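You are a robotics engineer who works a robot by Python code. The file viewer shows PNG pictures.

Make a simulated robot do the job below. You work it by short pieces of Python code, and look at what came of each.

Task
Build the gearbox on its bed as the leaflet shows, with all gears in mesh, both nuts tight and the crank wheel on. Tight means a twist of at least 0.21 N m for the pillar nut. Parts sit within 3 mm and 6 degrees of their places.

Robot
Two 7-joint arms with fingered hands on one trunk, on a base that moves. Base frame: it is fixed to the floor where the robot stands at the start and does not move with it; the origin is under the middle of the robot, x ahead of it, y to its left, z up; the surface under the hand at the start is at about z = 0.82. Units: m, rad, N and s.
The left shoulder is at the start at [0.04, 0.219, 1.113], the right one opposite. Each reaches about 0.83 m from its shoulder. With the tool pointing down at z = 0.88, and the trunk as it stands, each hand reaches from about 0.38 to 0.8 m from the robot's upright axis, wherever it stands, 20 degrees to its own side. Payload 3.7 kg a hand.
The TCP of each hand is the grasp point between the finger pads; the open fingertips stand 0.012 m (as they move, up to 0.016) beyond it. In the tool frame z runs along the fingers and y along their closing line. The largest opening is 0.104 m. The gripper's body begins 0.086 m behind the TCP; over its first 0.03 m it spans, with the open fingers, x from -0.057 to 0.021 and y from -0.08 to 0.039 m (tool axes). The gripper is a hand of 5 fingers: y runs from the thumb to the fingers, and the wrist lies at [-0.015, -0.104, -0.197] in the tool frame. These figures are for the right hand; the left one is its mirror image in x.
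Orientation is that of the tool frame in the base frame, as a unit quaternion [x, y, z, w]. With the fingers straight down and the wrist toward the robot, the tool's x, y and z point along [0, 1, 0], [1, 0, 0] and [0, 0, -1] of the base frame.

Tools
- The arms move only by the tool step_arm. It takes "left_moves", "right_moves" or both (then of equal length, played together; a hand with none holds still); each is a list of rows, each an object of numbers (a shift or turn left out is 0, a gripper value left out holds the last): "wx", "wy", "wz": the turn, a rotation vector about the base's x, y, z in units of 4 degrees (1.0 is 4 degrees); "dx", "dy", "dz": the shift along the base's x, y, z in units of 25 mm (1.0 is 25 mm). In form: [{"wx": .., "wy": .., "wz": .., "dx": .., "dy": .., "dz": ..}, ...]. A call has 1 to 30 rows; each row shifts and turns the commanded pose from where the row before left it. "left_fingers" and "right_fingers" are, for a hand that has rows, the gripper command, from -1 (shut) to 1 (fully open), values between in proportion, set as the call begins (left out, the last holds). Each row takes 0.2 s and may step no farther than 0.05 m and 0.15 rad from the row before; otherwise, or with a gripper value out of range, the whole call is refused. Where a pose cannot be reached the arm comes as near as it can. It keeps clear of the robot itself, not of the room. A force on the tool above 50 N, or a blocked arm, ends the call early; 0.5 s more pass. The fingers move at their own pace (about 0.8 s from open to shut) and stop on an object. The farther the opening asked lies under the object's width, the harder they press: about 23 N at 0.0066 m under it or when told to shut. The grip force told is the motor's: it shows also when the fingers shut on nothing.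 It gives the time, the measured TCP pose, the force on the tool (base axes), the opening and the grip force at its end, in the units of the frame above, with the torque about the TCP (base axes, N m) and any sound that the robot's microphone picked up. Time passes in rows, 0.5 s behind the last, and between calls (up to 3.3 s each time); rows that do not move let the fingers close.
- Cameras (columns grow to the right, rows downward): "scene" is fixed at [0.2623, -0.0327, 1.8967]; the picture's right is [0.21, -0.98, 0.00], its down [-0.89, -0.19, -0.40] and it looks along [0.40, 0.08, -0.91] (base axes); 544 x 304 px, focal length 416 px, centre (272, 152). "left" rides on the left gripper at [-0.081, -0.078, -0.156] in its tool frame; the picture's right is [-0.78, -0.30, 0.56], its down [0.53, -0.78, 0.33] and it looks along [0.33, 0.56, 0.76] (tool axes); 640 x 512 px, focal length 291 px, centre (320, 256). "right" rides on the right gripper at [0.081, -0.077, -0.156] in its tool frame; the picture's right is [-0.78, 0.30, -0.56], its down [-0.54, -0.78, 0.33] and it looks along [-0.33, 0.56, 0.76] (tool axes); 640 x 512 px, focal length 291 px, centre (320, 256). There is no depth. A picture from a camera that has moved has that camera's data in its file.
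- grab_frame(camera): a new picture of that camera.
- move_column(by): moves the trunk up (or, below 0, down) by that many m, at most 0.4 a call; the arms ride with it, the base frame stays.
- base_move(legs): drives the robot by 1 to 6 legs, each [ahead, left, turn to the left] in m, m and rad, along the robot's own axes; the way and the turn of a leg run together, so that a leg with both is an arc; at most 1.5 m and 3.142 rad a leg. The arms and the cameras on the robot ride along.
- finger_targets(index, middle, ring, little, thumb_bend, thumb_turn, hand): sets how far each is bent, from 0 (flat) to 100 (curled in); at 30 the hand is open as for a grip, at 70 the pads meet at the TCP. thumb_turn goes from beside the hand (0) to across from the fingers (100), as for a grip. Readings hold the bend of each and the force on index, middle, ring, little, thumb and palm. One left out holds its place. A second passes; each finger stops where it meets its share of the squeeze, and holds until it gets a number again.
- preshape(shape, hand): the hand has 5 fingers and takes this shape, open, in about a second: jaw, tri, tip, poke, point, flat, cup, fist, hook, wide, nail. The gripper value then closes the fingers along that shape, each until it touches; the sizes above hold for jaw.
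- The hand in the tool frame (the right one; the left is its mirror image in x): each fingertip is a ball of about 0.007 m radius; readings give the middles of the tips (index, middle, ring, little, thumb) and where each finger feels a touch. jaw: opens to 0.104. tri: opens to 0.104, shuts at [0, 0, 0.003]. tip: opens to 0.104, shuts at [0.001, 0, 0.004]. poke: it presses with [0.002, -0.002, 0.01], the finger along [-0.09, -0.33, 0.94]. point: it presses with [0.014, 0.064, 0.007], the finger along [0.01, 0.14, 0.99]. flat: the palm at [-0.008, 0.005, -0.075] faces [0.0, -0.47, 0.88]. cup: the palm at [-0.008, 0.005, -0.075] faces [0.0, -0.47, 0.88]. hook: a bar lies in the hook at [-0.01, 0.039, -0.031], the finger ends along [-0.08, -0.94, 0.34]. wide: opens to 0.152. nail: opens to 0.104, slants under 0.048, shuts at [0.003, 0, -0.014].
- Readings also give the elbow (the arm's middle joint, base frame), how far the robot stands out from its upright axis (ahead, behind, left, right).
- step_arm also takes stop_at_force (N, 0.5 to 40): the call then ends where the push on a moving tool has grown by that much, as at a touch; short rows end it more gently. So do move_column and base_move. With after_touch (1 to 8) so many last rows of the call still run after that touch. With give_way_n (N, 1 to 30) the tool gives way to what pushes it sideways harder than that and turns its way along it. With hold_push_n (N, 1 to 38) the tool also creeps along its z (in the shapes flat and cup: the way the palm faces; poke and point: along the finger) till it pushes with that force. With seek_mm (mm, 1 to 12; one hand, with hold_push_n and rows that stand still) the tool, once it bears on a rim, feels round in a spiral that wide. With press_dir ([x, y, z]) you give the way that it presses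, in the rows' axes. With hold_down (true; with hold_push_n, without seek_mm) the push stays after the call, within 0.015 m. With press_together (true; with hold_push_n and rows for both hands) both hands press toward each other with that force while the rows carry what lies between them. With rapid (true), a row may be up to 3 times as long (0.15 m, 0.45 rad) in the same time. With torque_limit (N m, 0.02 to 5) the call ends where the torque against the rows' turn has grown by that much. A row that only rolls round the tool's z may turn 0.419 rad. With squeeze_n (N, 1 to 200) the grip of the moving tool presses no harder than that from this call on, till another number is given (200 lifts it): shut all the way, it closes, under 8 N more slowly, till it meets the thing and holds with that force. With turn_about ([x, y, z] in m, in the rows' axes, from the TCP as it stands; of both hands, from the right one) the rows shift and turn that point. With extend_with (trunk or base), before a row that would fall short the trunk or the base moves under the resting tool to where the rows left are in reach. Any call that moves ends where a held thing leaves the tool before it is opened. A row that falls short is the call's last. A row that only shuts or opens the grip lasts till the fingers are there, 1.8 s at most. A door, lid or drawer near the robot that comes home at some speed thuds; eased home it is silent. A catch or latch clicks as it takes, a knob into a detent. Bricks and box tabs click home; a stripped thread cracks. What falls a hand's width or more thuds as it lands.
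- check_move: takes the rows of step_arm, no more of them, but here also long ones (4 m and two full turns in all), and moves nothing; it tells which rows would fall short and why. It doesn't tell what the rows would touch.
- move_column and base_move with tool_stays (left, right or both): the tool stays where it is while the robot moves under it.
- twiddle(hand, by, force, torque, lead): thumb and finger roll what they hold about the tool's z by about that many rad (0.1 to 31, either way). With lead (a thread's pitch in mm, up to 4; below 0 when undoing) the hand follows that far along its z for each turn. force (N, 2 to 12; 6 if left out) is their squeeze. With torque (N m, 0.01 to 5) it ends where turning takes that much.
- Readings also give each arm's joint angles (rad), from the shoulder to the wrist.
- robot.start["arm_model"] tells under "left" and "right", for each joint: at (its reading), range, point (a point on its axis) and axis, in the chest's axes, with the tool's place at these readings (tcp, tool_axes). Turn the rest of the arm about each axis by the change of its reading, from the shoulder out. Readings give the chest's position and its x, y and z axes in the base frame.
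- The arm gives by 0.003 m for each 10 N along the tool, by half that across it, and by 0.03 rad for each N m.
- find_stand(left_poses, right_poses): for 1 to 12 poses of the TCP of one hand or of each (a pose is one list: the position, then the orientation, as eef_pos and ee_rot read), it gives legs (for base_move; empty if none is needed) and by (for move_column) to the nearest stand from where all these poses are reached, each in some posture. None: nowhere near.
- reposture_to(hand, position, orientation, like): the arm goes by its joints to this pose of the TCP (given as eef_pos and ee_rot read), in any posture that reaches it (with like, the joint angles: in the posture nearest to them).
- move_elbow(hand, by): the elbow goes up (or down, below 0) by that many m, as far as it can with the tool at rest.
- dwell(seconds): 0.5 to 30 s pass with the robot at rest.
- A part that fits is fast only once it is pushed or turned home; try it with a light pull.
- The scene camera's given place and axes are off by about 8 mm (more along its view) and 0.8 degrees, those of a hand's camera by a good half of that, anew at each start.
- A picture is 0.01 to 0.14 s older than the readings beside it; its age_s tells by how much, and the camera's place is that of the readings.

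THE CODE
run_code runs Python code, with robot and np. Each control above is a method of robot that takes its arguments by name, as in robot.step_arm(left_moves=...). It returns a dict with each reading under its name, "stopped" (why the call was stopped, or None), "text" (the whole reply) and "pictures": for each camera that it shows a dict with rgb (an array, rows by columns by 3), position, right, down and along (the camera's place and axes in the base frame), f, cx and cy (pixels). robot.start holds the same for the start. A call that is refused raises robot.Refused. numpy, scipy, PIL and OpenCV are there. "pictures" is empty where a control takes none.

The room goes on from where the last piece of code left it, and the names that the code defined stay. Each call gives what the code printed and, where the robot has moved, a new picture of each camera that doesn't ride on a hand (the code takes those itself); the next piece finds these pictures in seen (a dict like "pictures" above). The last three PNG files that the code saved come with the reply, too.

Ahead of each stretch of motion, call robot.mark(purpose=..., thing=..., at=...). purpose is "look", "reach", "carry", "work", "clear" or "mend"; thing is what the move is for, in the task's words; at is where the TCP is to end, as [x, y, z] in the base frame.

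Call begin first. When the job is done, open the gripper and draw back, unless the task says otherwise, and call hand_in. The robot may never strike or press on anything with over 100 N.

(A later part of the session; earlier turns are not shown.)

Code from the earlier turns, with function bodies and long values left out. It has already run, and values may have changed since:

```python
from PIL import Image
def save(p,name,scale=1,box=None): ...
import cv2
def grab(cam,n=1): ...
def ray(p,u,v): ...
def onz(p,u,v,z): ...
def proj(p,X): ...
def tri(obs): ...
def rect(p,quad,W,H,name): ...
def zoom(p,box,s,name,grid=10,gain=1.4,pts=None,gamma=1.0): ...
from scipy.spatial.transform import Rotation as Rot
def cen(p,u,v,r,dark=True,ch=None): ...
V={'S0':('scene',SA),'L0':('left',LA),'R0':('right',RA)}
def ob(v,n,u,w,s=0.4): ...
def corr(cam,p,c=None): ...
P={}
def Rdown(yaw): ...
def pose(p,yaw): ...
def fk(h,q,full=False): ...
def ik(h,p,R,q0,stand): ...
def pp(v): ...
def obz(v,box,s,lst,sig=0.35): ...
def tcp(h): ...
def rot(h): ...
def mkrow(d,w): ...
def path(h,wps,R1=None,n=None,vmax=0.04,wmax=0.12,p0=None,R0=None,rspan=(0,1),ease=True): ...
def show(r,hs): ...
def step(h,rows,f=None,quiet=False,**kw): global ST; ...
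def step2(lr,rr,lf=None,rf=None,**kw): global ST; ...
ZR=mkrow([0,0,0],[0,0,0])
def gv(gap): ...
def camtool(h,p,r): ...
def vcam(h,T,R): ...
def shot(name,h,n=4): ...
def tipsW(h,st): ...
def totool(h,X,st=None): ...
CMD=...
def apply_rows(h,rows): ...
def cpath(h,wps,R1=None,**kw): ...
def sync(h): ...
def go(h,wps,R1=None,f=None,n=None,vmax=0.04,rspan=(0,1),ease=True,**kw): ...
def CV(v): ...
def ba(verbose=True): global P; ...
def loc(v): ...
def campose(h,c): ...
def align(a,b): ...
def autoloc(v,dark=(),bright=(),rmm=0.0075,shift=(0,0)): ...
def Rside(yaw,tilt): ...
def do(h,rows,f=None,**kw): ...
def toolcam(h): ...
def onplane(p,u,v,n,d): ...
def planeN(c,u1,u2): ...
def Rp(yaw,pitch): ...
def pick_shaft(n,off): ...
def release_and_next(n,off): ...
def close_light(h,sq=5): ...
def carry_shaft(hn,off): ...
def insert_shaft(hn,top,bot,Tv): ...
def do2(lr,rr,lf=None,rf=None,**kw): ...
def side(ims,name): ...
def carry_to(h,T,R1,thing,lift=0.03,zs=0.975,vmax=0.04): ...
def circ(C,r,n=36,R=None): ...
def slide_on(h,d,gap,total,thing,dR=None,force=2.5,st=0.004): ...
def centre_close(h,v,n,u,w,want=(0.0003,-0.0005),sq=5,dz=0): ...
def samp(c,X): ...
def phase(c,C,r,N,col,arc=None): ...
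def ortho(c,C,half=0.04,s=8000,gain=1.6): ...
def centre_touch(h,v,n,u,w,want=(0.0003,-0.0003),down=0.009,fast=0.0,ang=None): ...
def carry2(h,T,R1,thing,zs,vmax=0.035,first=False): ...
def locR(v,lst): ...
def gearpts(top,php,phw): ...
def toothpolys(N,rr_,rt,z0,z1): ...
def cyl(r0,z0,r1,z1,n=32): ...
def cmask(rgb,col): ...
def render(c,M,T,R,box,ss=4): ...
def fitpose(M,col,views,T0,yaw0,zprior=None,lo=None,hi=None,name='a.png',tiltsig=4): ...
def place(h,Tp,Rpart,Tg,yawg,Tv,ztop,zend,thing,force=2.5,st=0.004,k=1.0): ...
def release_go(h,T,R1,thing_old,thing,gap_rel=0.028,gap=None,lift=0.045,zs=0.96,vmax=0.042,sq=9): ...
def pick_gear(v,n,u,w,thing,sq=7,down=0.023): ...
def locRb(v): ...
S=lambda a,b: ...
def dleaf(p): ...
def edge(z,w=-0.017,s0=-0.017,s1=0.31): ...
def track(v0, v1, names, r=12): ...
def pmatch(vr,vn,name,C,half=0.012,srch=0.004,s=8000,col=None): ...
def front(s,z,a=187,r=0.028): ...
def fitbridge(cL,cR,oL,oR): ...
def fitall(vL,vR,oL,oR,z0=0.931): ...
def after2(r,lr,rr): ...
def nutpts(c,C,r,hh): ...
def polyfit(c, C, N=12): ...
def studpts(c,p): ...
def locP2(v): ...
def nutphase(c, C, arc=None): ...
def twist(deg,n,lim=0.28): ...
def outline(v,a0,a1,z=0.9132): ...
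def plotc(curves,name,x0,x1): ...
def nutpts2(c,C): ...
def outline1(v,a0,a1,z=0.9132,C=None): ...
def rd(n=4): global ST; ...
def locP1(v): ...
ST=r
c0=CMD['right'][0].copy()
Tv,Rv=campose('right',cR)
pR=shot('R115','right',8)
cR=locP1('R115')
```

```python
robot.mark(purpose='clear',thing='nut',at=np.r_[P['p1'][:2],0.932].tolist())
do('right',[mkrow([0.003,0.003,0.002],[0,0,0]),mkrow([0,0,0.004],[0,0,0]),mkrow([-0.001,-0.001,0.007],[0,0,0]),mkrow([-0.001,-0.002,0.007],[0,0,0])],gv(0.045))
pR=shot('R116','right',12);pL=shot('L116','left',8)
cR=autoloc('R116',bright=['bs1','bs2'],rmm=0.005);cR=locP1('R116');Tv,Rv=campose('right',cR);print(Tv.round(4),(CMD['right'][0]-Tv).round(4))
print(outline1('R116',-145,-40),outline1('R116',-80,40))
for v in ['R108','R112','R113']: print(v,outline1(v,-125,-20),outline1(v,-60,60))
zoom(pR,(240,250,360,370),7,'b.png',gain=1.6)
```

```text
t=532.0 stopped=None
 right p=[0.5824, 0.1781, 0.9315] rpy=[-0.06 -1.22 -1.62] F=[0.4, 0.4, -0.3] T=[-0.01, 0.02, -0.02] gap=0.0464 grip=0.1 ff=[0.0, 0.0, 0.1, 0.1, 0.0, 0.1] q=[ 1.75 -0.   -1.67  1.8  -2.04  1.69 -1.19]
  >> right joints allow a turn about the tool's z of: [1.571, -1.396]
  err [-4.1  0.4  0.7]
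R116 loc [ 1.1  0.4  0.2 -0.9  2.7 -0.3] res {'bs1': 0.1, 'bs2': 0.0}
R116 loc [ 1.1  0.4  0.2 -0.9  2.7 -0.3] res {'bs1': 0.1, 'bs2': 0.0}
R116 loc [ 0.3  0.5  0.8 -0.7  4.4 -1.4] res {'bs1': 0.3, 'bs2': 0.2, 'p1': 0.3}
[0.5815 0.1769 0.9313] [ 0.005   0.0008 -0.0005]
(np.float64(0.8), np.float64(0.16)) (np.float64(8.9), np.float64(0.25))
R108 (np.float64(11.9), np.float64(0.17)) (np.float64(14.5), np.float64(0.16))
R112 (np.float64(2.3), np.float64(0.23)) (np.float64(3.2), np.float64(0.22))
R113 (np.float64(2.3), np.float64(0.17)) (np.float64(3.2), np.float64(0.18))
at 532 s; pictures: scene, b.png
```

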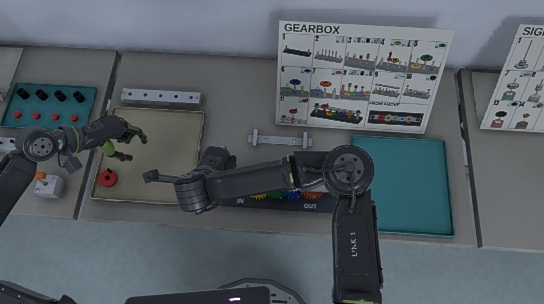

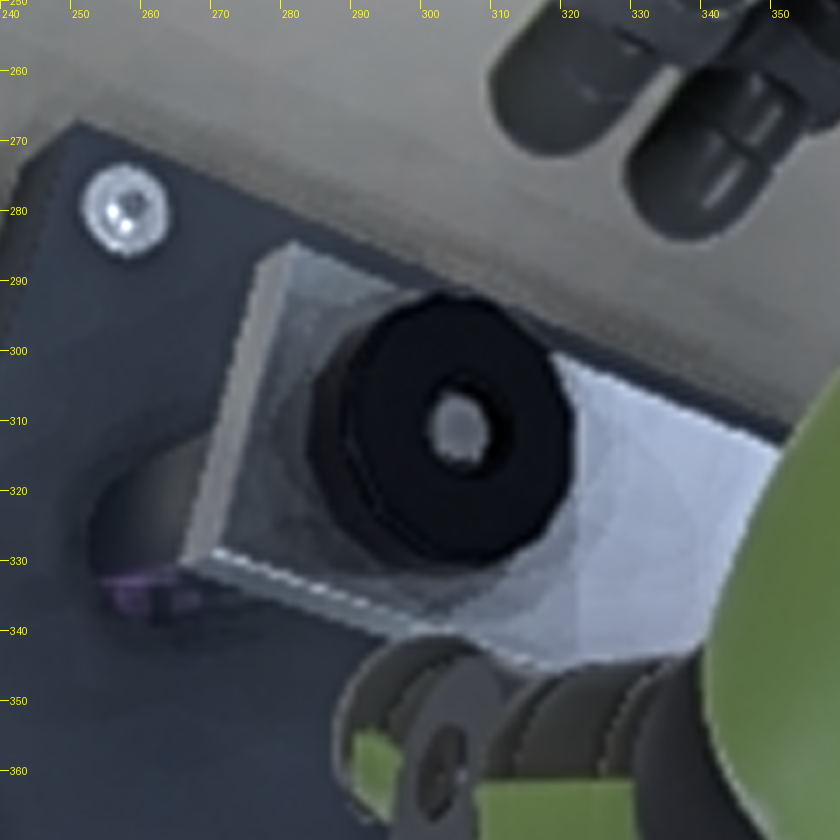

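```python
def nutfit(v,C,ph0,ign=()):
    c=CV(v);u=proj(c,C-[0,0,0.004]);box=(int(u[0]-26),int(u[1]-26),int(u[0]+26),int(u[1]+26));im=c['rgb'][box[1]:box[3],box[0]:box[2]].mean(2)
    core=cv2.erode(render(c,[cyl(0.0135,0,0.0135,-0.008)],C,Rot.identity(),box).astype(np.float32),np.ones((5,5)))>0.99
    out=cv2.dilate(render(c,[cyl(0.0135,0,0.0135,-0.008)],C,Rot.identity(),box).astype(np.float32),np.ones((5,5)))<0.01
    def fill(mask):
        w=cv2.GaussianBlur(mask.astype(np.float32),(0,0),1.8);return cv2.GaussianBlur((im*mask).astype(np.float32),(0,0),1.8)/(w+1e-9)
    lo=np.median(im[core]);hi=fill(out);m=np.clip((hi-im)/(hi-lo+1e-6),-0.2,1.2);W=(~core&~out)*np.clip((hi-lo-15)/50,0,1)
    def mod(x):
        t=np.radians(x[3]+np.arange(12)*30);q=np.c_[np.cos(t),np.sin(t),0*t]*x[2]*1e-3
        return [np.r_[q-[0,0,0.0005],q-[0,0,x[4]*1e-3]]]
    def f(x): return ((render(c,mod(x),C+[x[0]*1e-3,x[1]*1e-3,0],Rot.identity(),box)-m)*W).ravel()
    x=np.array([0,0,13.5,ph0,8.])
    for it in range(15):
        J=np.stack([(f(x+h)-f(x-h))/(2*h.sum()) for h in np.diag([.3,.3,.3,2,.5])],1);x=x+np.linalg.solve(J.T@J+0.002*np.eye(5),-J.T@f(x))
    return x.round(1),(f(x)**2).sum().round(2)
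N1=np.r_[P['p1'][:2],0.914];N2=np.r_[P['p2'][:2],0.914]
for v0,v in [('L108','L112'),('L108','L116')]: track(v0,v,['bs1','bs2'],r=7)
for v,p0 in [('L108',12),('L112',3),('L116',1),('R108',12),('R112',3),('R113',3),('R116',1)]: print(v,nutfit(v,N1,p0))
for v,p0 in [('R97',21),('R98',21),('R103',19)]: print(v,nutfit(v,N2,p0))
```

```text
L112 loc [ 0.5 -0.4 -0.7  0.7  2.4 -1.3] res {'bs1': 0.2, 'bs2': 0.3}
L116 loc [ 0.5 -0.6 -0.6  1.   2.4 -1.9] res {'bs1': 0.2, 'bs2': 0.3}
L108 (array([-0.1, -0.6, 13.3, 12.2, 10. ]), np.float64(3.09))
L112 (array([-0. , -0.5, 13.4,  5.4,  9.4]), np.float64(3.22))
L116 (array([ 0. , -0.8, 13.4,  0.4,  9.5]), np.float64(3.09))
R108 (array([-0.6,  0.1, 13.8, 12.7,  7.6]), np.float64(9.24))
R112 (array([-0.5,  0.3, 13.6,  3.7,  8.3]), np.float64(7.92))
R113 (array([-0.5,  0.2, 13.8,  3.4,  7.3]), np.float64(8.61))
R116 (array([-0.3,  0.3, 13.8,  4.1,  7.5]), np.float64(8.71))
R97 (array([-0.6, -0.1, 13.6, 20.6,  8.3]), np.float64(8.63))
R98 (array([-0.5, -0.3, 13.6, 21.5,  8.2]), np.float64(6.2))
R103 (array([-0.4,  0.2, 13.4, 19.5,  8. ]), np.float64(5.82))
at 532 s; pictures: none, as the robot has not moved
```

```python
c0=CMD['right'][0].copy();RT=Rp(12,-1.5)
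robot.mark(purpose='mend',thing='nut',at=np.r_[P['p1'][:2],0.913].tolist())
T=c0+[-0.0005,-0.0009,-0.0182]
rows=cpath('right',[c0+[-0.0005,-0.0009,-0.010]],RT,n=3,ease=False)+[mkrow([0,0,-0.0041],[0,0,0])]*2
do('right',rows,gv(0.036),stop_at_force=3)
pR=shot('R117','right',6)
cR=autoloc('R117',bright=['bs1','bs2'],rmm=0.005);cR=locP1('R117');Tv,Rv=campose('right',cR);print(Tv.round(4),(CMD['right'][0]-Tv).round(4),Rv.inv().apply(np.r_[P['p1'][:2],0.914]-Tv).round(4))
print(outline1('R117',-130,-25),outline1('R117',-60,50))
zoom(pR,(270,255,370,365),8,'b.png',gain=2.2,gamma=0.8,pts=[proj(cR,P['p1'])])
```

```text
t=533.4 stopped=None
 right p=[0.5826, 0.1773, 0.9136] rpy=[-0.03 -1.06 12.5 ] F=[-0.1, 0.3, -0.4] T=[0.02, 0.0, 0.02] gap=0.0345 grip=0.1 ff=[0.1, 0.0, 0.1, 0.0, 0.1, 0.0] q=[ 1.72  0.08 -1.71  1.88 -2.12  1.52 -1.37]
  >> right joints allow a turn about the tool's z of: [1.92, -1.222]
  err [-3.4  0.5  1. ]
R117 loc [ 0.8  0.6  0.4 -1.6  2.1 -0. ] res {'bs1': 0.2, 'bs2': 0.1}
R117 loc [ 0.8  0.6  0.4 -1.6  2.1 -0. ] res {'bs1': 0.2, 'bs2': 0.1}
R117 loc [-0.1  0.8  1.2 -1.3  4.  -1.2] res {'bs1': 0.4, 'bs2': 0.2, 'p1': 0.3}
[0.5822 0.1755 0.9131] [ 0.0038  0.0013 -0.0005] [ 0.001  -0.0004 -0.0009]
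(np.float64(2.5), np.float64(0.19)) (np.float64(2.4), np.float64(0.15))
at 533 s; pictures: scene, b.png
```

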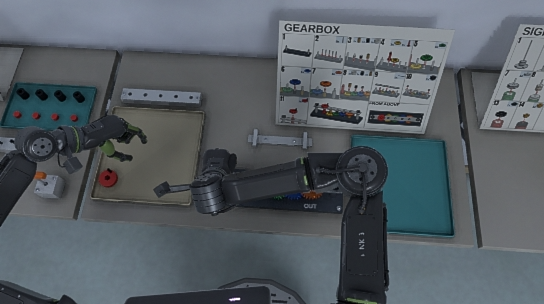

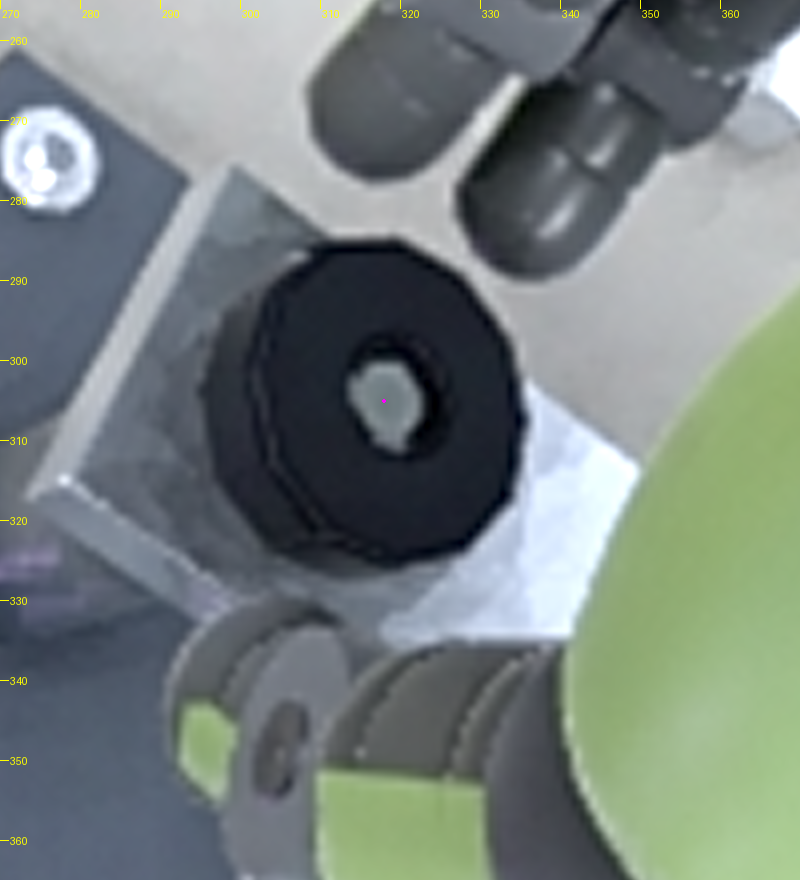

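```python
robot.mark(purpose='work',thing='nut',at=np.r_[P['p1'][:2],0.9125].tolist())
do('right',[mkrow([0,0,-0.0003],[0,0,0])]+[ZR]*10,-1,squeeze_n=200)
print(ST['right_fingertips'])
def stroke(deg,n,lean,dz,lim):
    rows=[];R=CMD['right'][1]
    for i in range(n):
        R=Rot.from_euler('z',-deg/n,degrees=True)*R;d=R.apply([-lean/n,0,0]);d[2]=dz/n
        rows.append(mkrow(d,[0,0,-np.radians(deg/n)]))
    r=do('right',rows,torque_limit=lim)
    print(ST['right_fingertips'][0],ST['right_fingertips'][1],ST['right_fingertips'][4],'F tool',rot('right').inv().apply(ST['right_contact_force']).round(1));return r
stroke(20,8,0.004,-0.0008,0.29)
pR=shot('R118','right',8);cR=locP1('R118');print(outline1('R118',-135,-60))
zoom(pR,(270,255,370,365),8,'b.png',gain=2.2,gamma=0.8)
```

```text
t=536.2 stopped=None
 right p=[0.5821, 0.1773, 0.9134] rpy=[ 0.13 -1.07 12.34] F=[-0.5, 2.2, 0.3] T=[0.01, 0.0, -0.03] gap=0.0176 grip=19.0 ff=[10.3, 8.1, 0.1, 0.0, 18.5, 0.1] q=[ 1.72  0.08 -1.71  1.88 -2.12  1.52 -1.36]
  >> left_mean force: [0.0, -0.06, -0.25]
  >> right_mean force: [-0.57, 0.97, 0.07]
  >> right_touch: [[0.0072, 0.0121, 0.0046], [-0.0072, 0.0117, 0.003], -, -, [-0.0008, -0.014, 0.0029]]
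  >> right joints allow a turn about the tool's z of: [1.92, -1.222]
  err [-3.9  0.5  1.1]
[[0.0087, 0.016, 0.0046], [-0.009, 0.0161, 0.0035], [-0.0245, -0.0039, -0.0657], [-0.0372, -0.0042, -0.07], [-0.0003, -0.0183, 0.003]]
t=538.5 stopped=None
 right p=[0.5809, 0.1749, 0.914] rpy=[ 0.16 -1.21 -7.13] F=[0.8, 6.5, 0.2] T=[0.04, -0.02, 0.19] gap=0.0166 grip=22.5 ff=[17.6, 6.9, 0.0, 0.0, 21.5, 0.0] q=[ 1.72 -0.03 -1.7   1.79 -2.05  1.72 -1.09]
  >> right_touch: [[0.0079, 0.0125, 0.0042], [-0.0069, 0.0104, 0.0028], -, -, [-0.0012, -0.013, 0.003]]
  >> right joints allow a turn about the tool's z of: [1.745, -1.571]
  err [-5.2  2.1  2.5]
[0.0101, 0.0158, 0.0042] [-0.0088, 0.0152, 0.0029] [-0.0016, -0.0185, 0.0033] F tool [ 6.5 -0.  -0.2]
R118 loc [ 0.9  0.3  0.1 -0.6  1.6 -0.8] res {'bs2': 0.1}
R118 loc [-0.1  0.1  0.8 -0.6  1.3 -6.7] res {'bs2': 0.6, 'p1': 0.3}
(np.float64(28.1), np.float64(0.23))
at 538 s; pictures: scene, b.png
```

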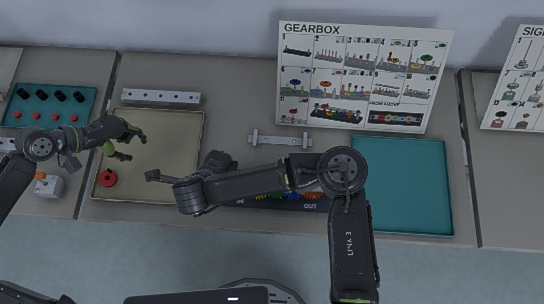

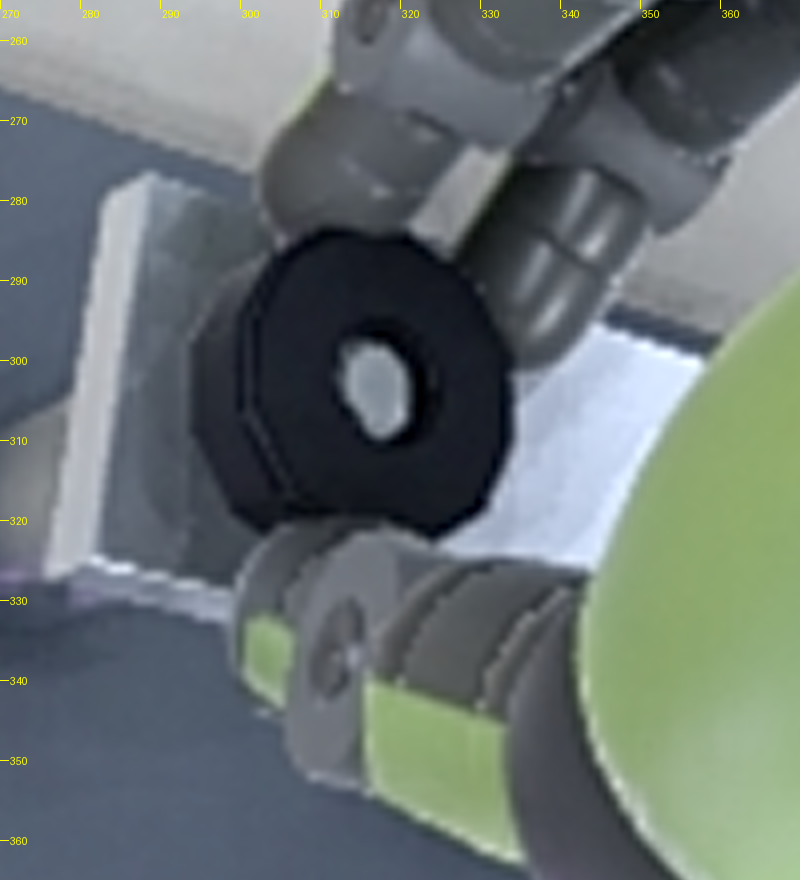

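```python
stroke(14,6,0.0005,-0.0004,0.11);rd(2)
pR=shot('R119','right',8);cR=locP1('R119');print(outline1('R119',-150,-75))
zoom(pR,(270,255,370,365),8,'b.png',gain=2.2,gamma=0.8)
```

```text
t=540.3 stopped=None
 right p=[0.581, 0.1707, 0.9126] rpy=[ -0.43  -1.23 -21.34] F=[-4.9, -2.5, 2.9] T=[0.02, 0.04, 0.18] gap=0.0158 grip=22.3 ff=[15.5, 3.5, 0.0, 0.1, 24.6, 0.1] q=[ 1.7  -0.1  -1.69  1.67 -1.97  1.86 -0.92]
  >> right_touch: [[0.0085, 0.0134, 0.0041], [-0.0048, 0.0084, 0.001], -, -, [0.0008, -0.0143, 0.0029]]
  >> right joints allow a turn about the tool's z of: [1.396, -1.745]
  err [-4.9 -1.6  1.5]
[0.0081, 0.0175, 0.004] [-0.0088, 0.0112, 0.0022] [-0.0008, -0.0177, 0.0028] F tool [-4.1 -3.6 -2.9]
Tz [0.19, 0.21] mean [0.   0.02 0.2 ] F [-4.6 -2.5  2.6] grip 23.0 [16.0, 2.9, 0.1, 0.0, 24.1, 0.0] [0.0083, 0.016, 0.0053] [-0.0008, -0.0177, 0.0028]
R119 loc [ 0.9  0.   0.2  0.1  1.8 -0.7] res {'bs2': 0.1}
R119 loc [ 0.4 -0.4  0.3 -0.1  1.7 -5. ] res {'bs2': 0.4, 'p1': 0.2}
(np.float64(3.1), np.float64(0.25))
at 541 s; pictures: scene, b.png
```

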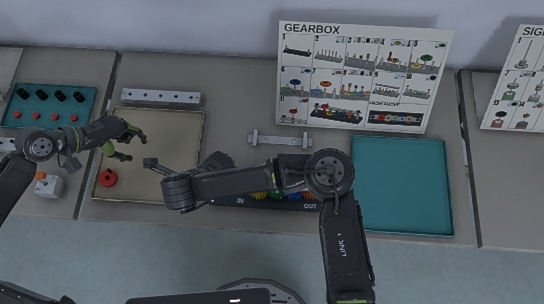

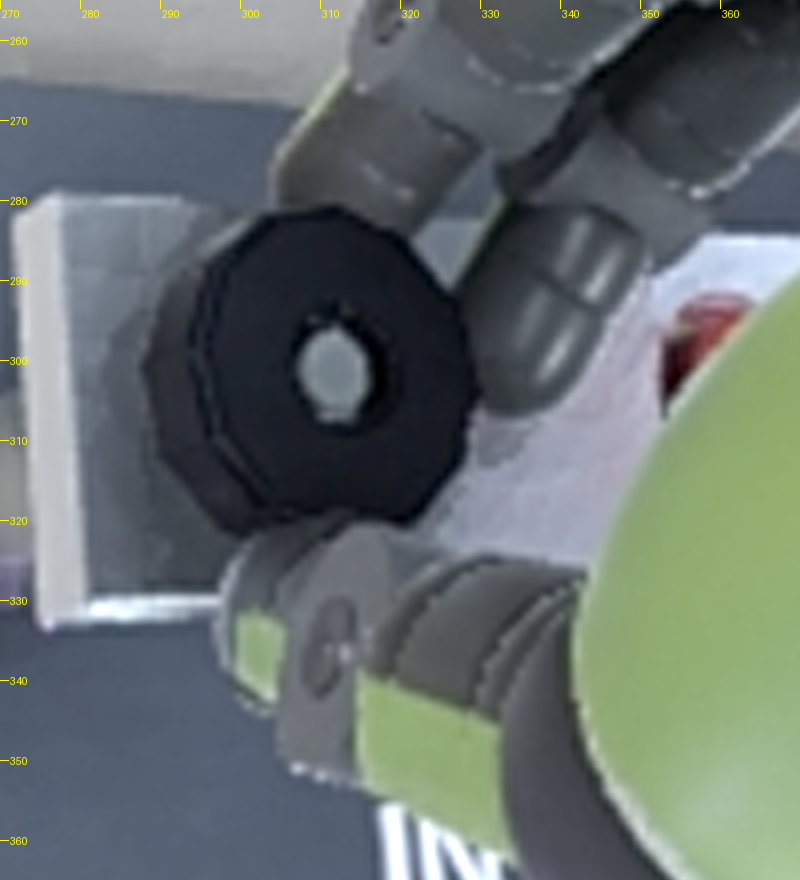

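```python
robot.mark(purpose='mend',thing='nut',at=np.r_[P['p1'][:2],0.913].tolist())
T=np.array([0.5854,0.1782,0.9128])
rows=[ZR,ZR]+cpath('right',[T],Rp(-1.5,-1.5),n=4,ease=False)
do('right',rows,gv(0.037))
pR=shot('R120','right',8)
cR=autoloc('R120',bright=['bs1','bs2'],rmm=0.005);cR=locP1('R120');Tv,Rv=campose('right',cR);print(Tv.round(4),(CMD['right'][0]-Tv).round(4),Rv.inv().apply(np.r_[P['p1'][:2],0.914]-Tv).round(4),(Rv*Rdown(0).inv()).as_euler('xyz',degrees=True).round(1))
print(outline1('R120',-140,-40),nutfit('R120',N1,2))
zoom(pR,(270,255,370,365),8,'b.png',gain=2.2,gamma=0.8,pts=[proj(cR,P['p1'])]);ortho(cR,N1-[0,0,0.0008],0.02,18000,2.5).save('a.png')
```

```text
t=544.7 stopped=None
 right p=[0.5822, 0.1794, 0.9145] rpy=[-0.39 -1.22 -1.29] F=[-0.6, 0.4, -0.1] T=[-0.04, -0.01, -0.03] gap=0.0387 grip=0.1 ff=[0.0, 0.0, 0.0, 0.0, 0.1, 0.1] q=[ 1.71 -0.01 -1.68  1.8  -2.08  1.69 -1.19]
  >> right joints allow a turn about the tool's z of: [1.571, -1.396]
  err [-3.2  1.2  1.7]
R120 loc [ 1.   0.5  0.1 -1.2  2.2 -0.4] res {'bs1': 0.1, 'bs2': 0.0}
R120 loc [ 1.   0.5  0.1 -1.2  2.2 -0.4] res {'bs1': 0.1, 'bs2': 0.0}
R120 loc [ 0.1  0.5  0.7 -1.3  3.8 -2.2] res {'bs1': 0.4, 'bs2': 0.3, 'p1': 0.3}
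[0.5817 0.1768 0.9138] [ 0.0037  0.0014 -0.001 ] [-0.0004 -0.     -0.0002] [-0.6 -1.1 -1.3]
(np.float64(0.8), np.float64(0.17)) (array([-0.3,  0.4, 13.8,  1.9,  7.5]), np.float64(6.97))
at 545 s; pictures: scene, b.png, a.png
```

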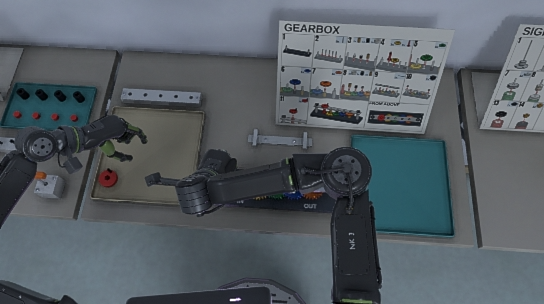

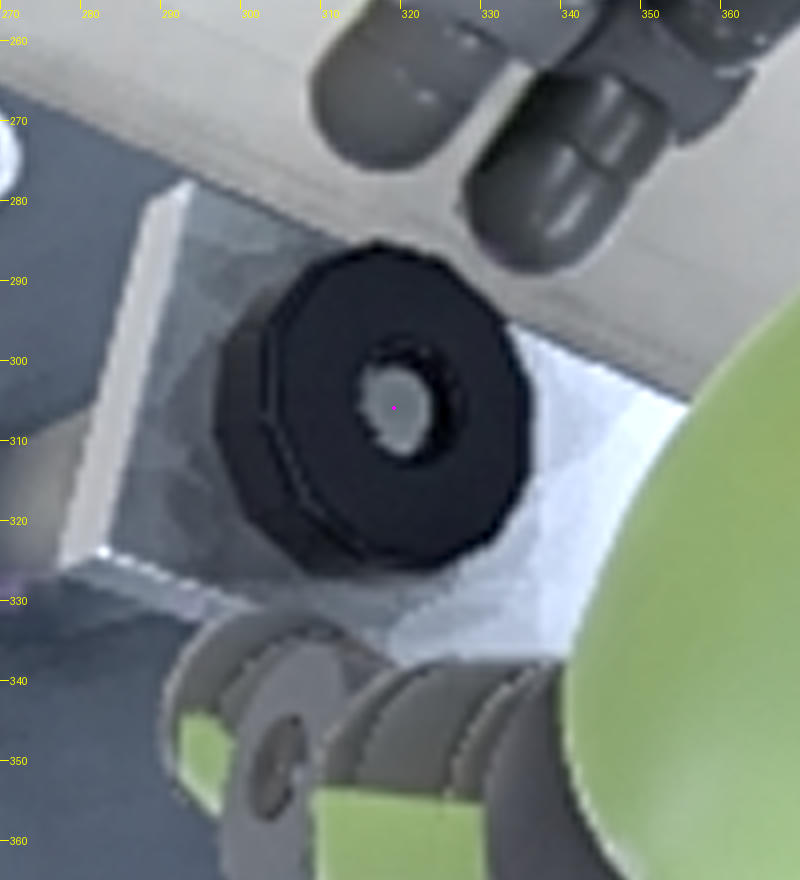

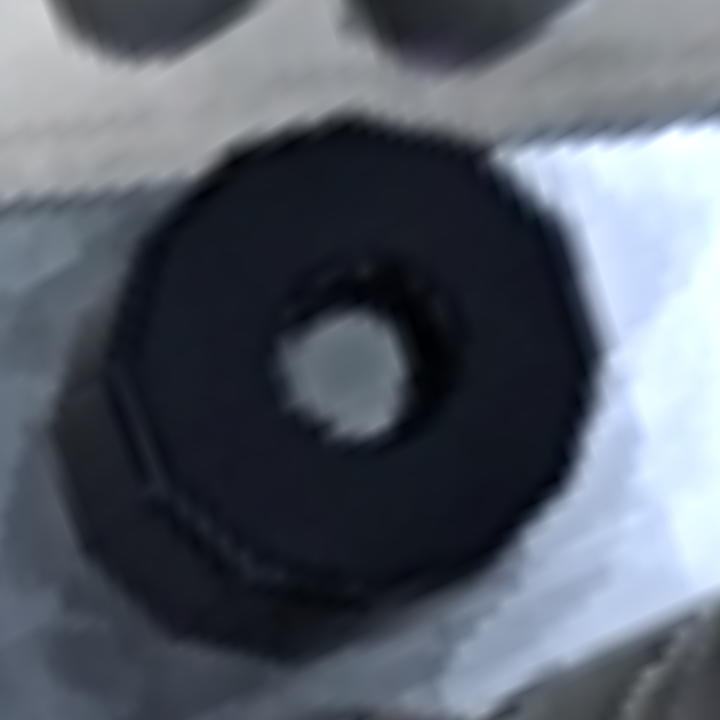

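```python
robot.mark(purpose='work',thing='nut',at=np.r_[P['p1'][:2],0.9125].tolist())
do('right',[mkrow([0,0,-0.0008],[0,0,0])]+[ZR]*10,-1,squeeze_n=200)
print(ST['right_fingertips'])
def tighten(first=17,step=3,maxdeg=26,goal=0.28):
    log=[];stroke(first,7,0.0012,-0.0006,0.30);tot=first;log.append((tot,ST['right_ft_torque'][2]))
    while tot+step<=maxdeg and log[-1][1]<goal and not ST['stopped'] and ST['right_fingertips'][4][0]<0.002:
        if len(log)>1 and log[-1][1]<log[-2][1]-0.05: break
        stroke(step,1,0.0002,-0.0001,0.15);tot+=step;log.append((tot,ST['right_ft_torque'][2]))
    return log
log=tighten();rd(2);print(log)
pR=shot('R121','right',2)
do('right',[ZR],gv(0.038))
pR2=shot('R122','right',8);cR=locP1('R122');print(outline1('R122',-160,-60),nutfit('R122',N1,0))
side([zoom(pR,(280,265,360,345),7,None,gain=2.2,gamma=0.8),ortho(cR,N1-[0,0,0.0008],0.02,14000,2.5)],'a.png')
```

```text
t=548.0 stopped=None
 right p=[0.5817, 0.1784, 0.9125] rpy=[-0.31 -1.14 -1.46] F=[0.9, 2.8, -0.8] T=[0.01, -0.03, 0.02] gap=0.0208 grip=20.7 ff=[9.1, 10.3, 0.0, 0.1, 17.1, 0.0] q=[ 1.71 -0.01 -1.68  1.8  -2.08  1.69 -1.18]
  >> left_mean force: [-0.07, 0.01, 0.11]
  >> right_mean force: [0.19, 1.43, -0.14]
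  >> right_touch: [[0.0059, 0.012, 0.0027], [-0.0067, 0.013, 0.0026], -, -, [-0.0007, -0.0134, 0.0026]]
  >> right joints allow a turn about the tool's z of: [1.571, -1.396]
  err [-3.7  0.2  0.5]
[[0.0087, 0.0146, 0.0033], [-0.0093, 0.0168, 0.0023], [-0.0246, -0.0036, -0.0648], [-0.037, -0.006, -0.0716], [-0.0003, -0.0176, 0.0022]]
t=549.7 stopped=None
 right p=[0.5819, 0.1808, 0.9131] rpy=[  0.13  -1.37 -17.41] F=[1.6, 8.4, 0.7] T=[0.04, -0.04, 0.21] gap=0.0198 grip=23.2 ff=[12.6, 11.5, 0.0, 0.1, 20.4, 0.1] q=[ 1.7  -0.09 -1.67  1.7  -2.01  1.84 -0.97]
  >> right_touch: [[0.0053, 0.012, 0.0031], [-0.0081, 0.0145, 0.0042], -, -, [-0.0029, -0.0129, 0.0021]]
  >> right joints allow a turn about the tool's z of: [1.222, -1.745]
  err [-3.3  3.8  1.7]
[0.0087, 0.0146, 0.0033] [-0.0089, 0.0186, 0.0038] [-0.0044, -0.0182, 0.002] F tool [ 8.5 -1.  -0.7]
t=550.2 stopped=None
 right p=[0.5817, 0.1807, 0.9131] rpy=[  0.23  -1.28 -20.78] F=[4.2, 9.2, -0.3] T=[-0.01, -0.04, 0.28] gap=0.0198 grip=23.0 ff=[14.1, 12.2, 0.0, 0.0, 20.5, 0.0] q=[ 1.69 -0.11 -1.67  1.66 -1.99  1.87 -0.93]
  >> right_touch: [[0.0056, 0.0112, 0.0019], [-0.0087, 0.0146, 0.0041], -, -, [-0.0031, -0.0126, 0.0022]]
  >> right joints allow a turn about the tool's z of: [1.222, -1.745]
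  err [-3.4  3.9  1.8]
[0.0087, 0.0146, 0.0033] [-0.0089, 0.0186, 0.0038] [-0.0036, -0.0167, 0.0013] F tool [10.1  0.7  0.4]
Tz [0.26, 0.33] mean [ 0.025 -0.02   0.295] F [4.  8.7 0.1] grip 23.1 [14.8, 11.0, 0.0, 0.0, 19.8, 0.0] [0.0086, 0.0152, 0.0034] [-0.0018, -0.0189, 0.002]
[(17, 0.21), (20, 0.28)]
t=553.7 stopped=None
 right p=[0.582, 0.1794, 0.9122] rpy=[ -0.03  -1.24 -20.04] F=[0.0, 0.3, -0.6] T=[0.0, 0.03, -0.03] gap=0.0404 grip=0.0 ff=[0.0, 0.1, 0.1, 0.1, 0.0, 0.0] q=[ 1.69 -0.11 -1.67  1.66 -2.    1.86 -0.95]
  >> left_mean force: [0.03, -0.06, 0.19]
  >> right_mean force: [0.33, -0.02, 0.2]
  >> right joints allow a turn about the tool's z of: [1.047, -1.745]
  err [-3.1  2.6  0.9]
R122 loc [ 1.   0.2  0.1 -0.4  1.9 -0.9] res {'bs2': 0.1}
R122 loc [ 0.2  0.6  1.1 -0.2  2.2 -3.4] res {'bs2': 0.4, 'p1': 0.2}
(np.float64(25.6), np.float64(0.25)) (array([-0.2,  0.2, 13.5, -3.9,  8.3]), np.float64(3.61))
at 554 s; pictures: scene, a.png
```

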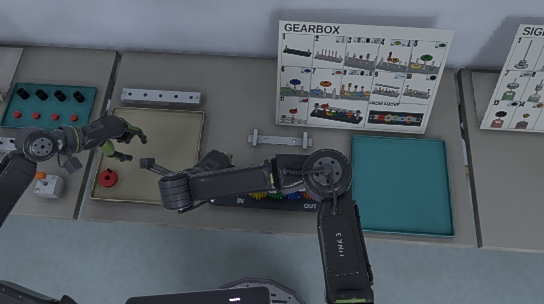

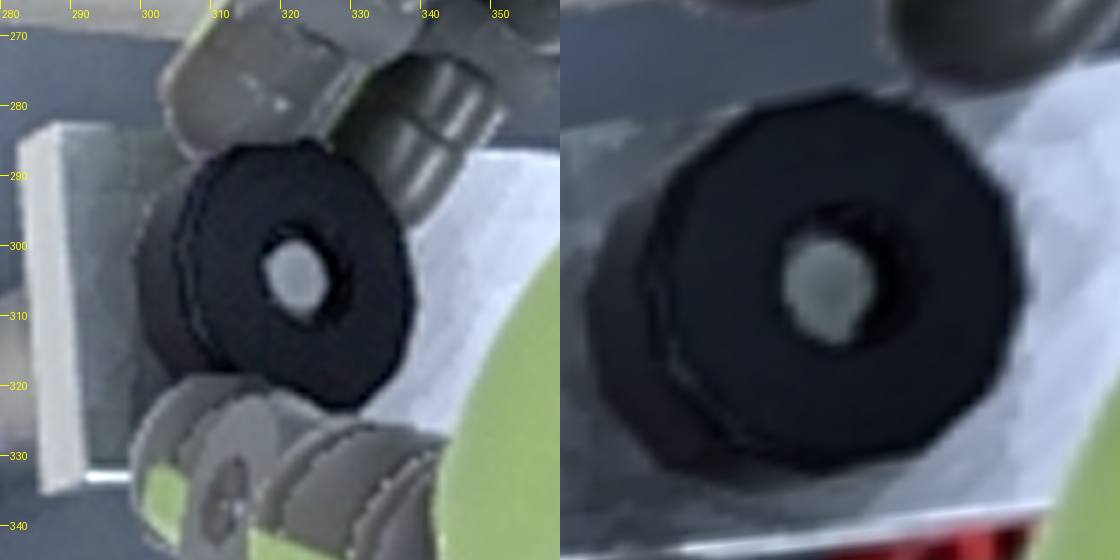

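```python
pL=shot('L123','left',8);cL=track('L116','L123',['bs1','bs2'],r=7)
best=[]
for v in V:
    if V[v][0]!='left': continue
    c=CV(v);w=(P['crank']-c['position'])@c['along']
    if w<=0.05: continue
    u=proj(c,P['crank'])
    if 30<u[0]<610 and 30<u[1]<490: best.append((round(w,3),v,u.round(0)))
best.sort(key=lambda t:t[0]);print(best[:14])
Image.fromarray(np.clip(pL['rgb']*1.3,0,255).astype(np.uint8)).resize((1280,1024)).save('a.png')
ps=grab('scene',10);zoom(ps,(88,158,128,198),16,'b.png',gain=1.3,grid=5)
```

```text
L123 loc [ 0.5 -0.4 -0.7  0.7  2.4 -1.3] res {'bs1': 0.2, 'bs2': 0.3}
[(np.float64(0.158), 'L48', array([404., 486.])), (np.float64(0.158), 'L49', array([404., 486.])), (np.float64(0.189), 'L47', array([424., 472.])), (np.float64(0.189), 'L67', array([261., 426.])), (np.float64(0.19), 'L68', array([259., 421.])), (np.float64(0.202), 'L66', array([272., 420.])), (np.float64(0.333), 'L88', array([150., 449.])), (np.float64(0.34), 'L27', array([109., 465.])), (np.float64(0.347), 'L46', array([ 79., 481.])), (np.float64(0.354), 'L26', array([123., 465.])), (np.float64(0.357), 'L87', array([176., 445.])), (np.float64(0.36), 'L25', array([134., 463.])), (np.float64(0.381), 'L23', array([117., 471.])), (np.float64(0.388), 'L45', array([127., 472.]))]
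at 554 s; pictures: a.png, b.png
```

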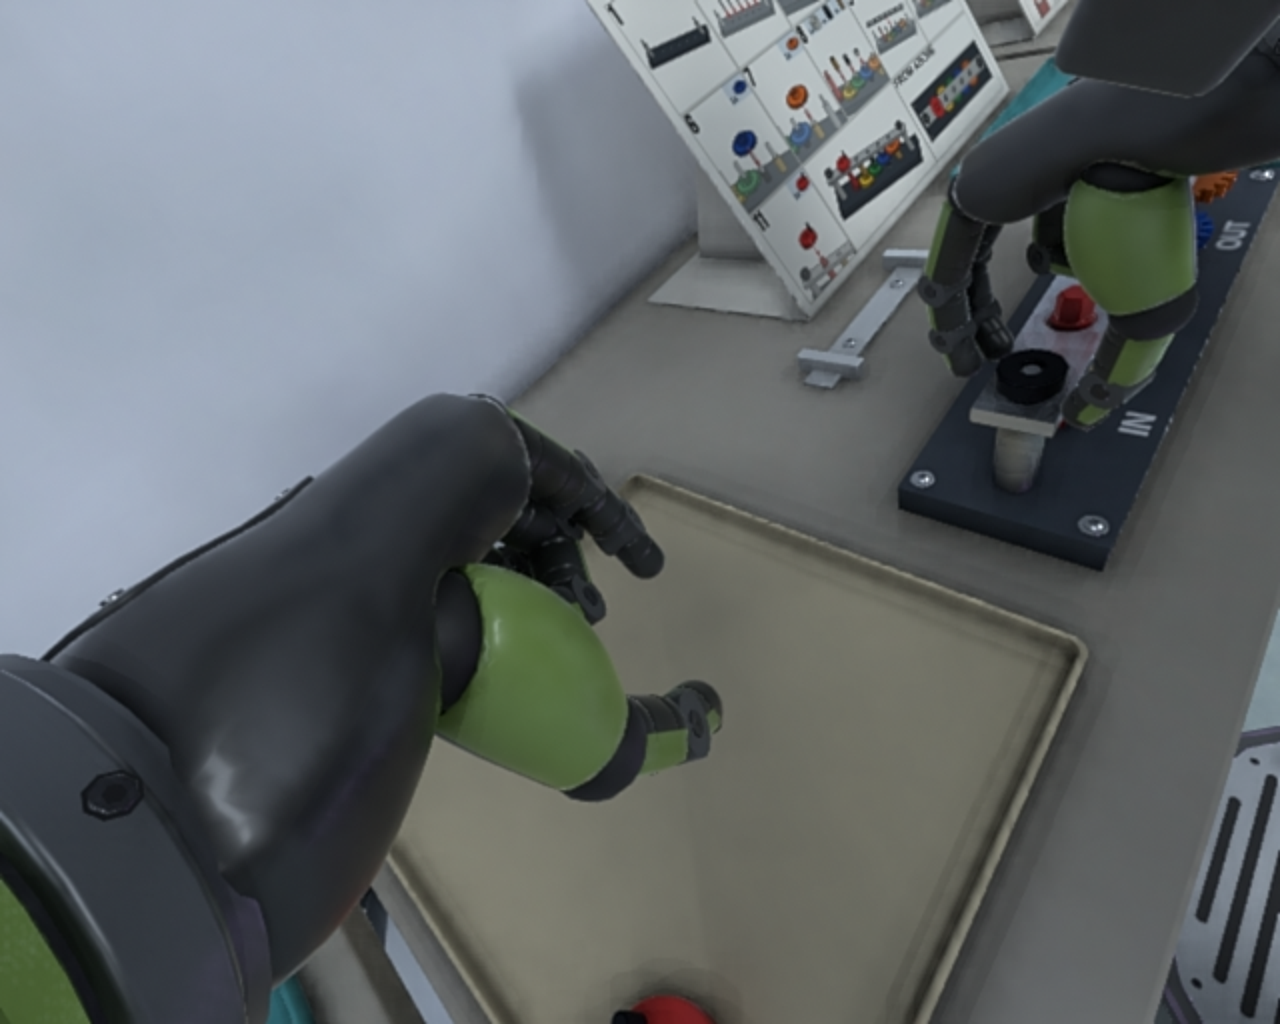

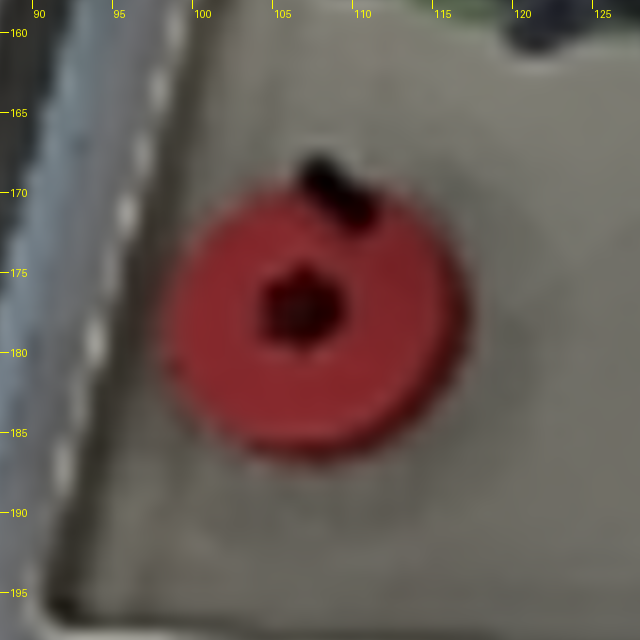

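```python
ims=[]
for v in ['L48','L47','L66']:
    c=CV(v);u=proj(c,P['crank']);ims.append(zoom(V[v][1],(u[0]-65,u[1]-55,u[0]+55,min(u[1]+60,512)),3.6,None,gain=1.5,grid=20))
side(ims,'a.png')
side([ortho(CV(v),P['crank'],0.04,5000,1.6) for v in ['L48','L47','L66']],'b.png')
cH=CV('L88');Hx=np.r_[P['s1'][:2],0.9145]
side([ortho(CV(v),Hx,0.016,12500,1.8) for v in ['L88','R77','L106']],'c.png')
```

```text
at 554 s; pictures: a.png, b.png, c.png
```

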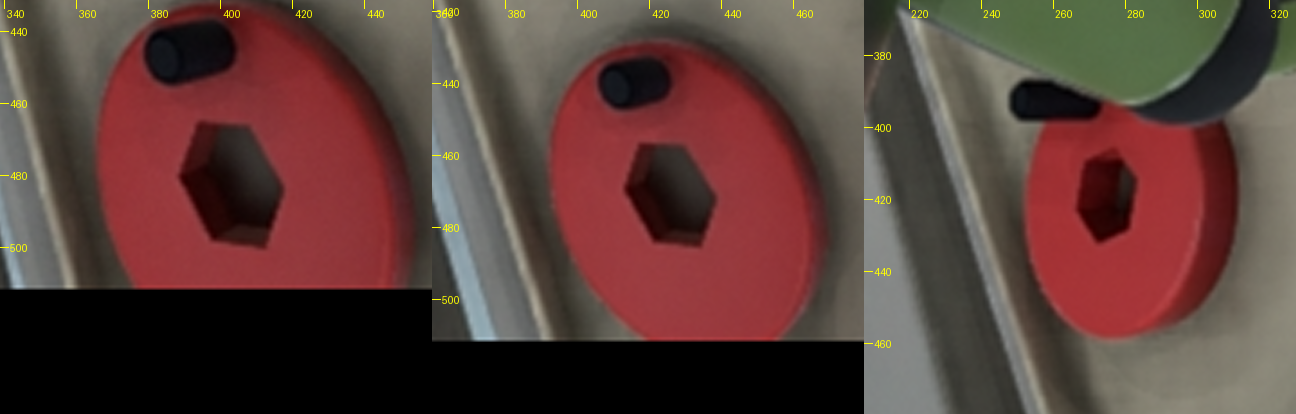

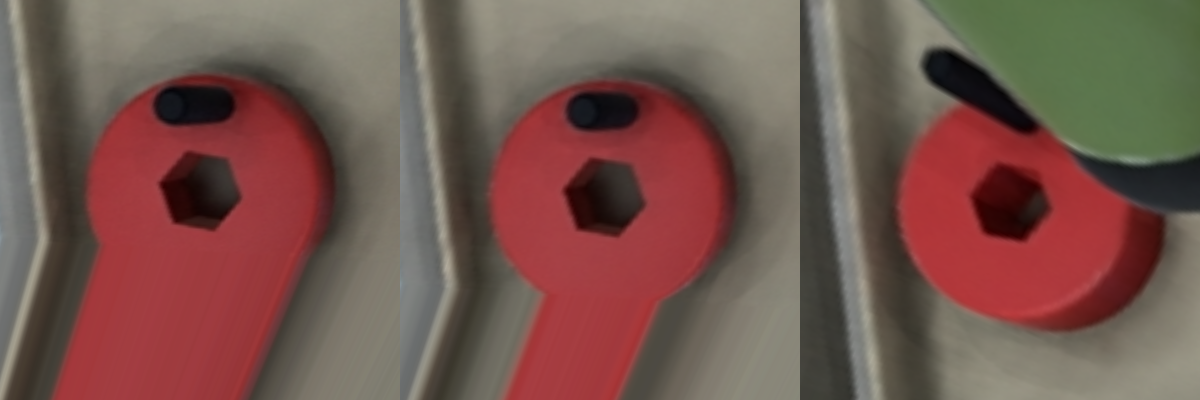

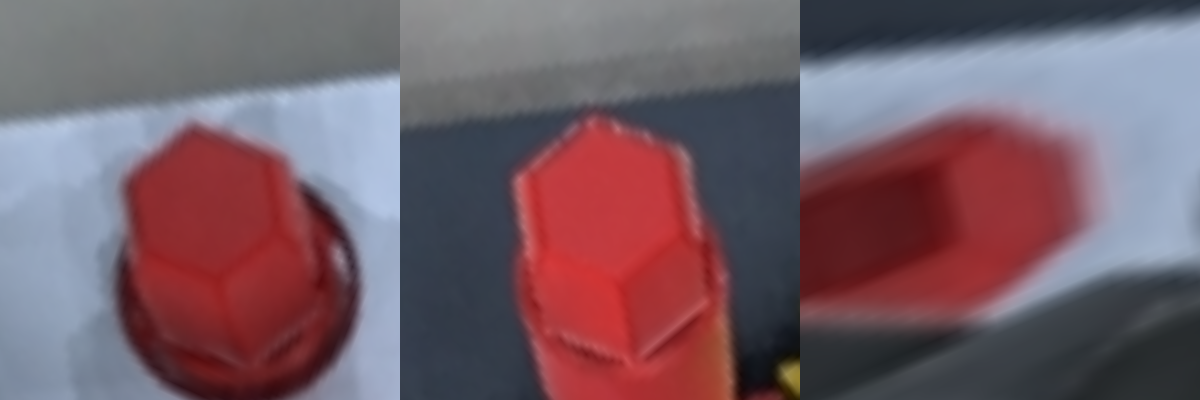

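```python
cl=CMD['left'][0].copy();cr=CMD['right'][0].copy();n=16
print(onz(CV('L47'),*proj(CV('L47'),P['crank']+[0.0005,-0.0006,0]),0.8405))
RC=Rp(40,-1);GL=P['crank']+[0.002,0.001,0.012]
GR=np.r_[P['p2'][:2]+[0.0038,0.0016],0.9215];RT=Rp(16.3,-1.5)
up=[mkrow([0,0,0.008],[0,0,0]),mkrow([0,0,0.016],[0,0,0])]
rr=up+path('right',[cr+[0.003,-0.04,0.04],np.array([0.607,0.02,0.96]),GR+[-0.002,0.025,0.025],GR+[0,0,0.01],GR],RT,p0=cr+[0,0,0.024],R0=CMD['right'][1],n=n-2,rspan=(0.05,0.8))
lr=cpath('left',[np.array([0.57,0.45,0.93]),GL+[0.002,-0.002,0.04],GL+[0,0,0.015],GL],RC,n=n,rspan=(0,0.8))
for r_ in (lr,rr): print(max(np.hypot(np.hypot(r['dx'],r['dy']),r['dz']) for r in r_)*0.025,max(np.hypot(np.hypot(r['wx'],r['wy']),r['wz']) for r in r_)*4)
print(robot.check_move(left_moves=lr,right_moves=rr)['text'][:600])
```

```text
[0.54500914 0.47979091 0.8405    ]
0.01535106888474743 7.526302394629043
0.02958832973490427 4.746122448979585
every row is in reach
left fingertips at the last pose, as now bent (base frame): [[0.565, 0.497, 0.847], [0.535, 0.483, 0.898], [0.522, 0.494, 0.906], [0.514, 0.501, 0.912], [0.524, 0.463, 0.847]]
right fingertips at the last pose, as now bent (base frame): [[0.64, -0.099, 0.918], [0.645, -0.116, 0.918], [0.618, -0.141, 0.979], [0.619, -0.153, 0.987], [0.591, -0.123, 0.919]]
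at 554 s; pictures: scene
```

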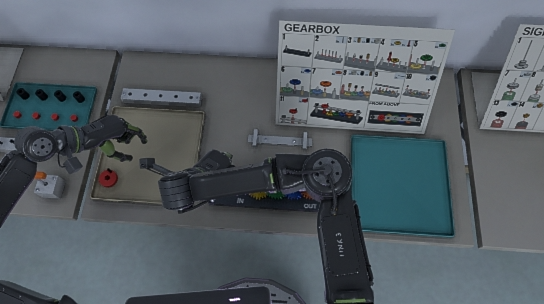

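```python
robot.mark(purpose='reach',thing='nut',at=np.r_[P['p2'][:2],0.9215].tolist())
do2(lr,rr,gv(0.05),gv(0.037))
pR=shot('R124','right',8);pL=shot('L124','left',6)
def locP2(v):
    c=autoloc(v,bright=['bs4'],rmm=0.005);u=proj(c,P['p2']);ob(v,'p2',*cen(V[v][1],u[0],u[1],6,False),0.25)
    u=proj(loc(v),P['s5']);return CV(v)
cR=locP2('R124');Tv,Rv=campose('right',cR);print(Tv.round(4),(CMD['right'][0]-Tv).round(4),Rv.inv().apply(N2-Tv).round(4),(Rv*Rdown(0).inv()).as_euler('xyz',degrees=True).round(1))
print(outline1('R124',-125,-25,C=P['p2']),nutfit('R124',N2,19))
zoom(pR,(200,220,380,400),5,'b.png',gain=1.8,pts=[proj(cR,P[n]) for n in ('p2','s5','bs4')]);zoom(pL,(270,240,420,390),6,'a.png',gain=1.5)
```

```text
t=557.4 stopped=None
 left p=[0.5446, 0.4808, 0.8505] rpy=[ 0.48 -1.55 39.58] F=[0.9, 0.4, 0.7] T=[0.02, -0.02, -0.03] gap=0.0474 grip=0.0 ff=[0.0, 0.1, 0.0, 0.0, 0.1, 0.0] q=[ 1.16  1.44 -1.36  2.19  0.74 -1.31  1.44]
 right p=[0.6189, -0.1145, 0.9221] rpy=[-0.09 -1.21 16.51] F=[0.6, -0.7, 0.9] T=[0.01, 0.01, 0.0] gap=0.0361 grip=0.0 ff=[0.0, 0.0, 0.0, 0.0, 0.0, 0.0] q=[ 1.78  1.15 -1.76  2.35 -2.12  1.2  -1.98]
  >> left joints allow a turn about the tool's z of: [4.014, -1.745]
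  >> right joints allow a turn about the tool's z of: [5.411, -0.524]
  err [-1.9 -0.6 -2. ] [-3.2 -0.2  0.6]
R124 loc [ 0.5 -0.   0.1  0.2  1.  -0.4] res {'bs4': 0.0}
R124 loc [ 0.3 -0.   0.3  0.2  1.1 -1.2] res {'bs4': 0.1, 'p2': 0.1}
[ 0.6182 -0.1149  0.9222] [ 0.0039  0.0006 -0.0007] [-0.001  -0.0004  0.0082] [-0.1 -1.2 16.7]
(np.float64(19.2), np.float64(0.21)) (array([-0.6,  0.4, 13.7, 17.6,  7.9]), np.float64(9.29))
at 557 s; pictures: scene, b.png, a.png
```

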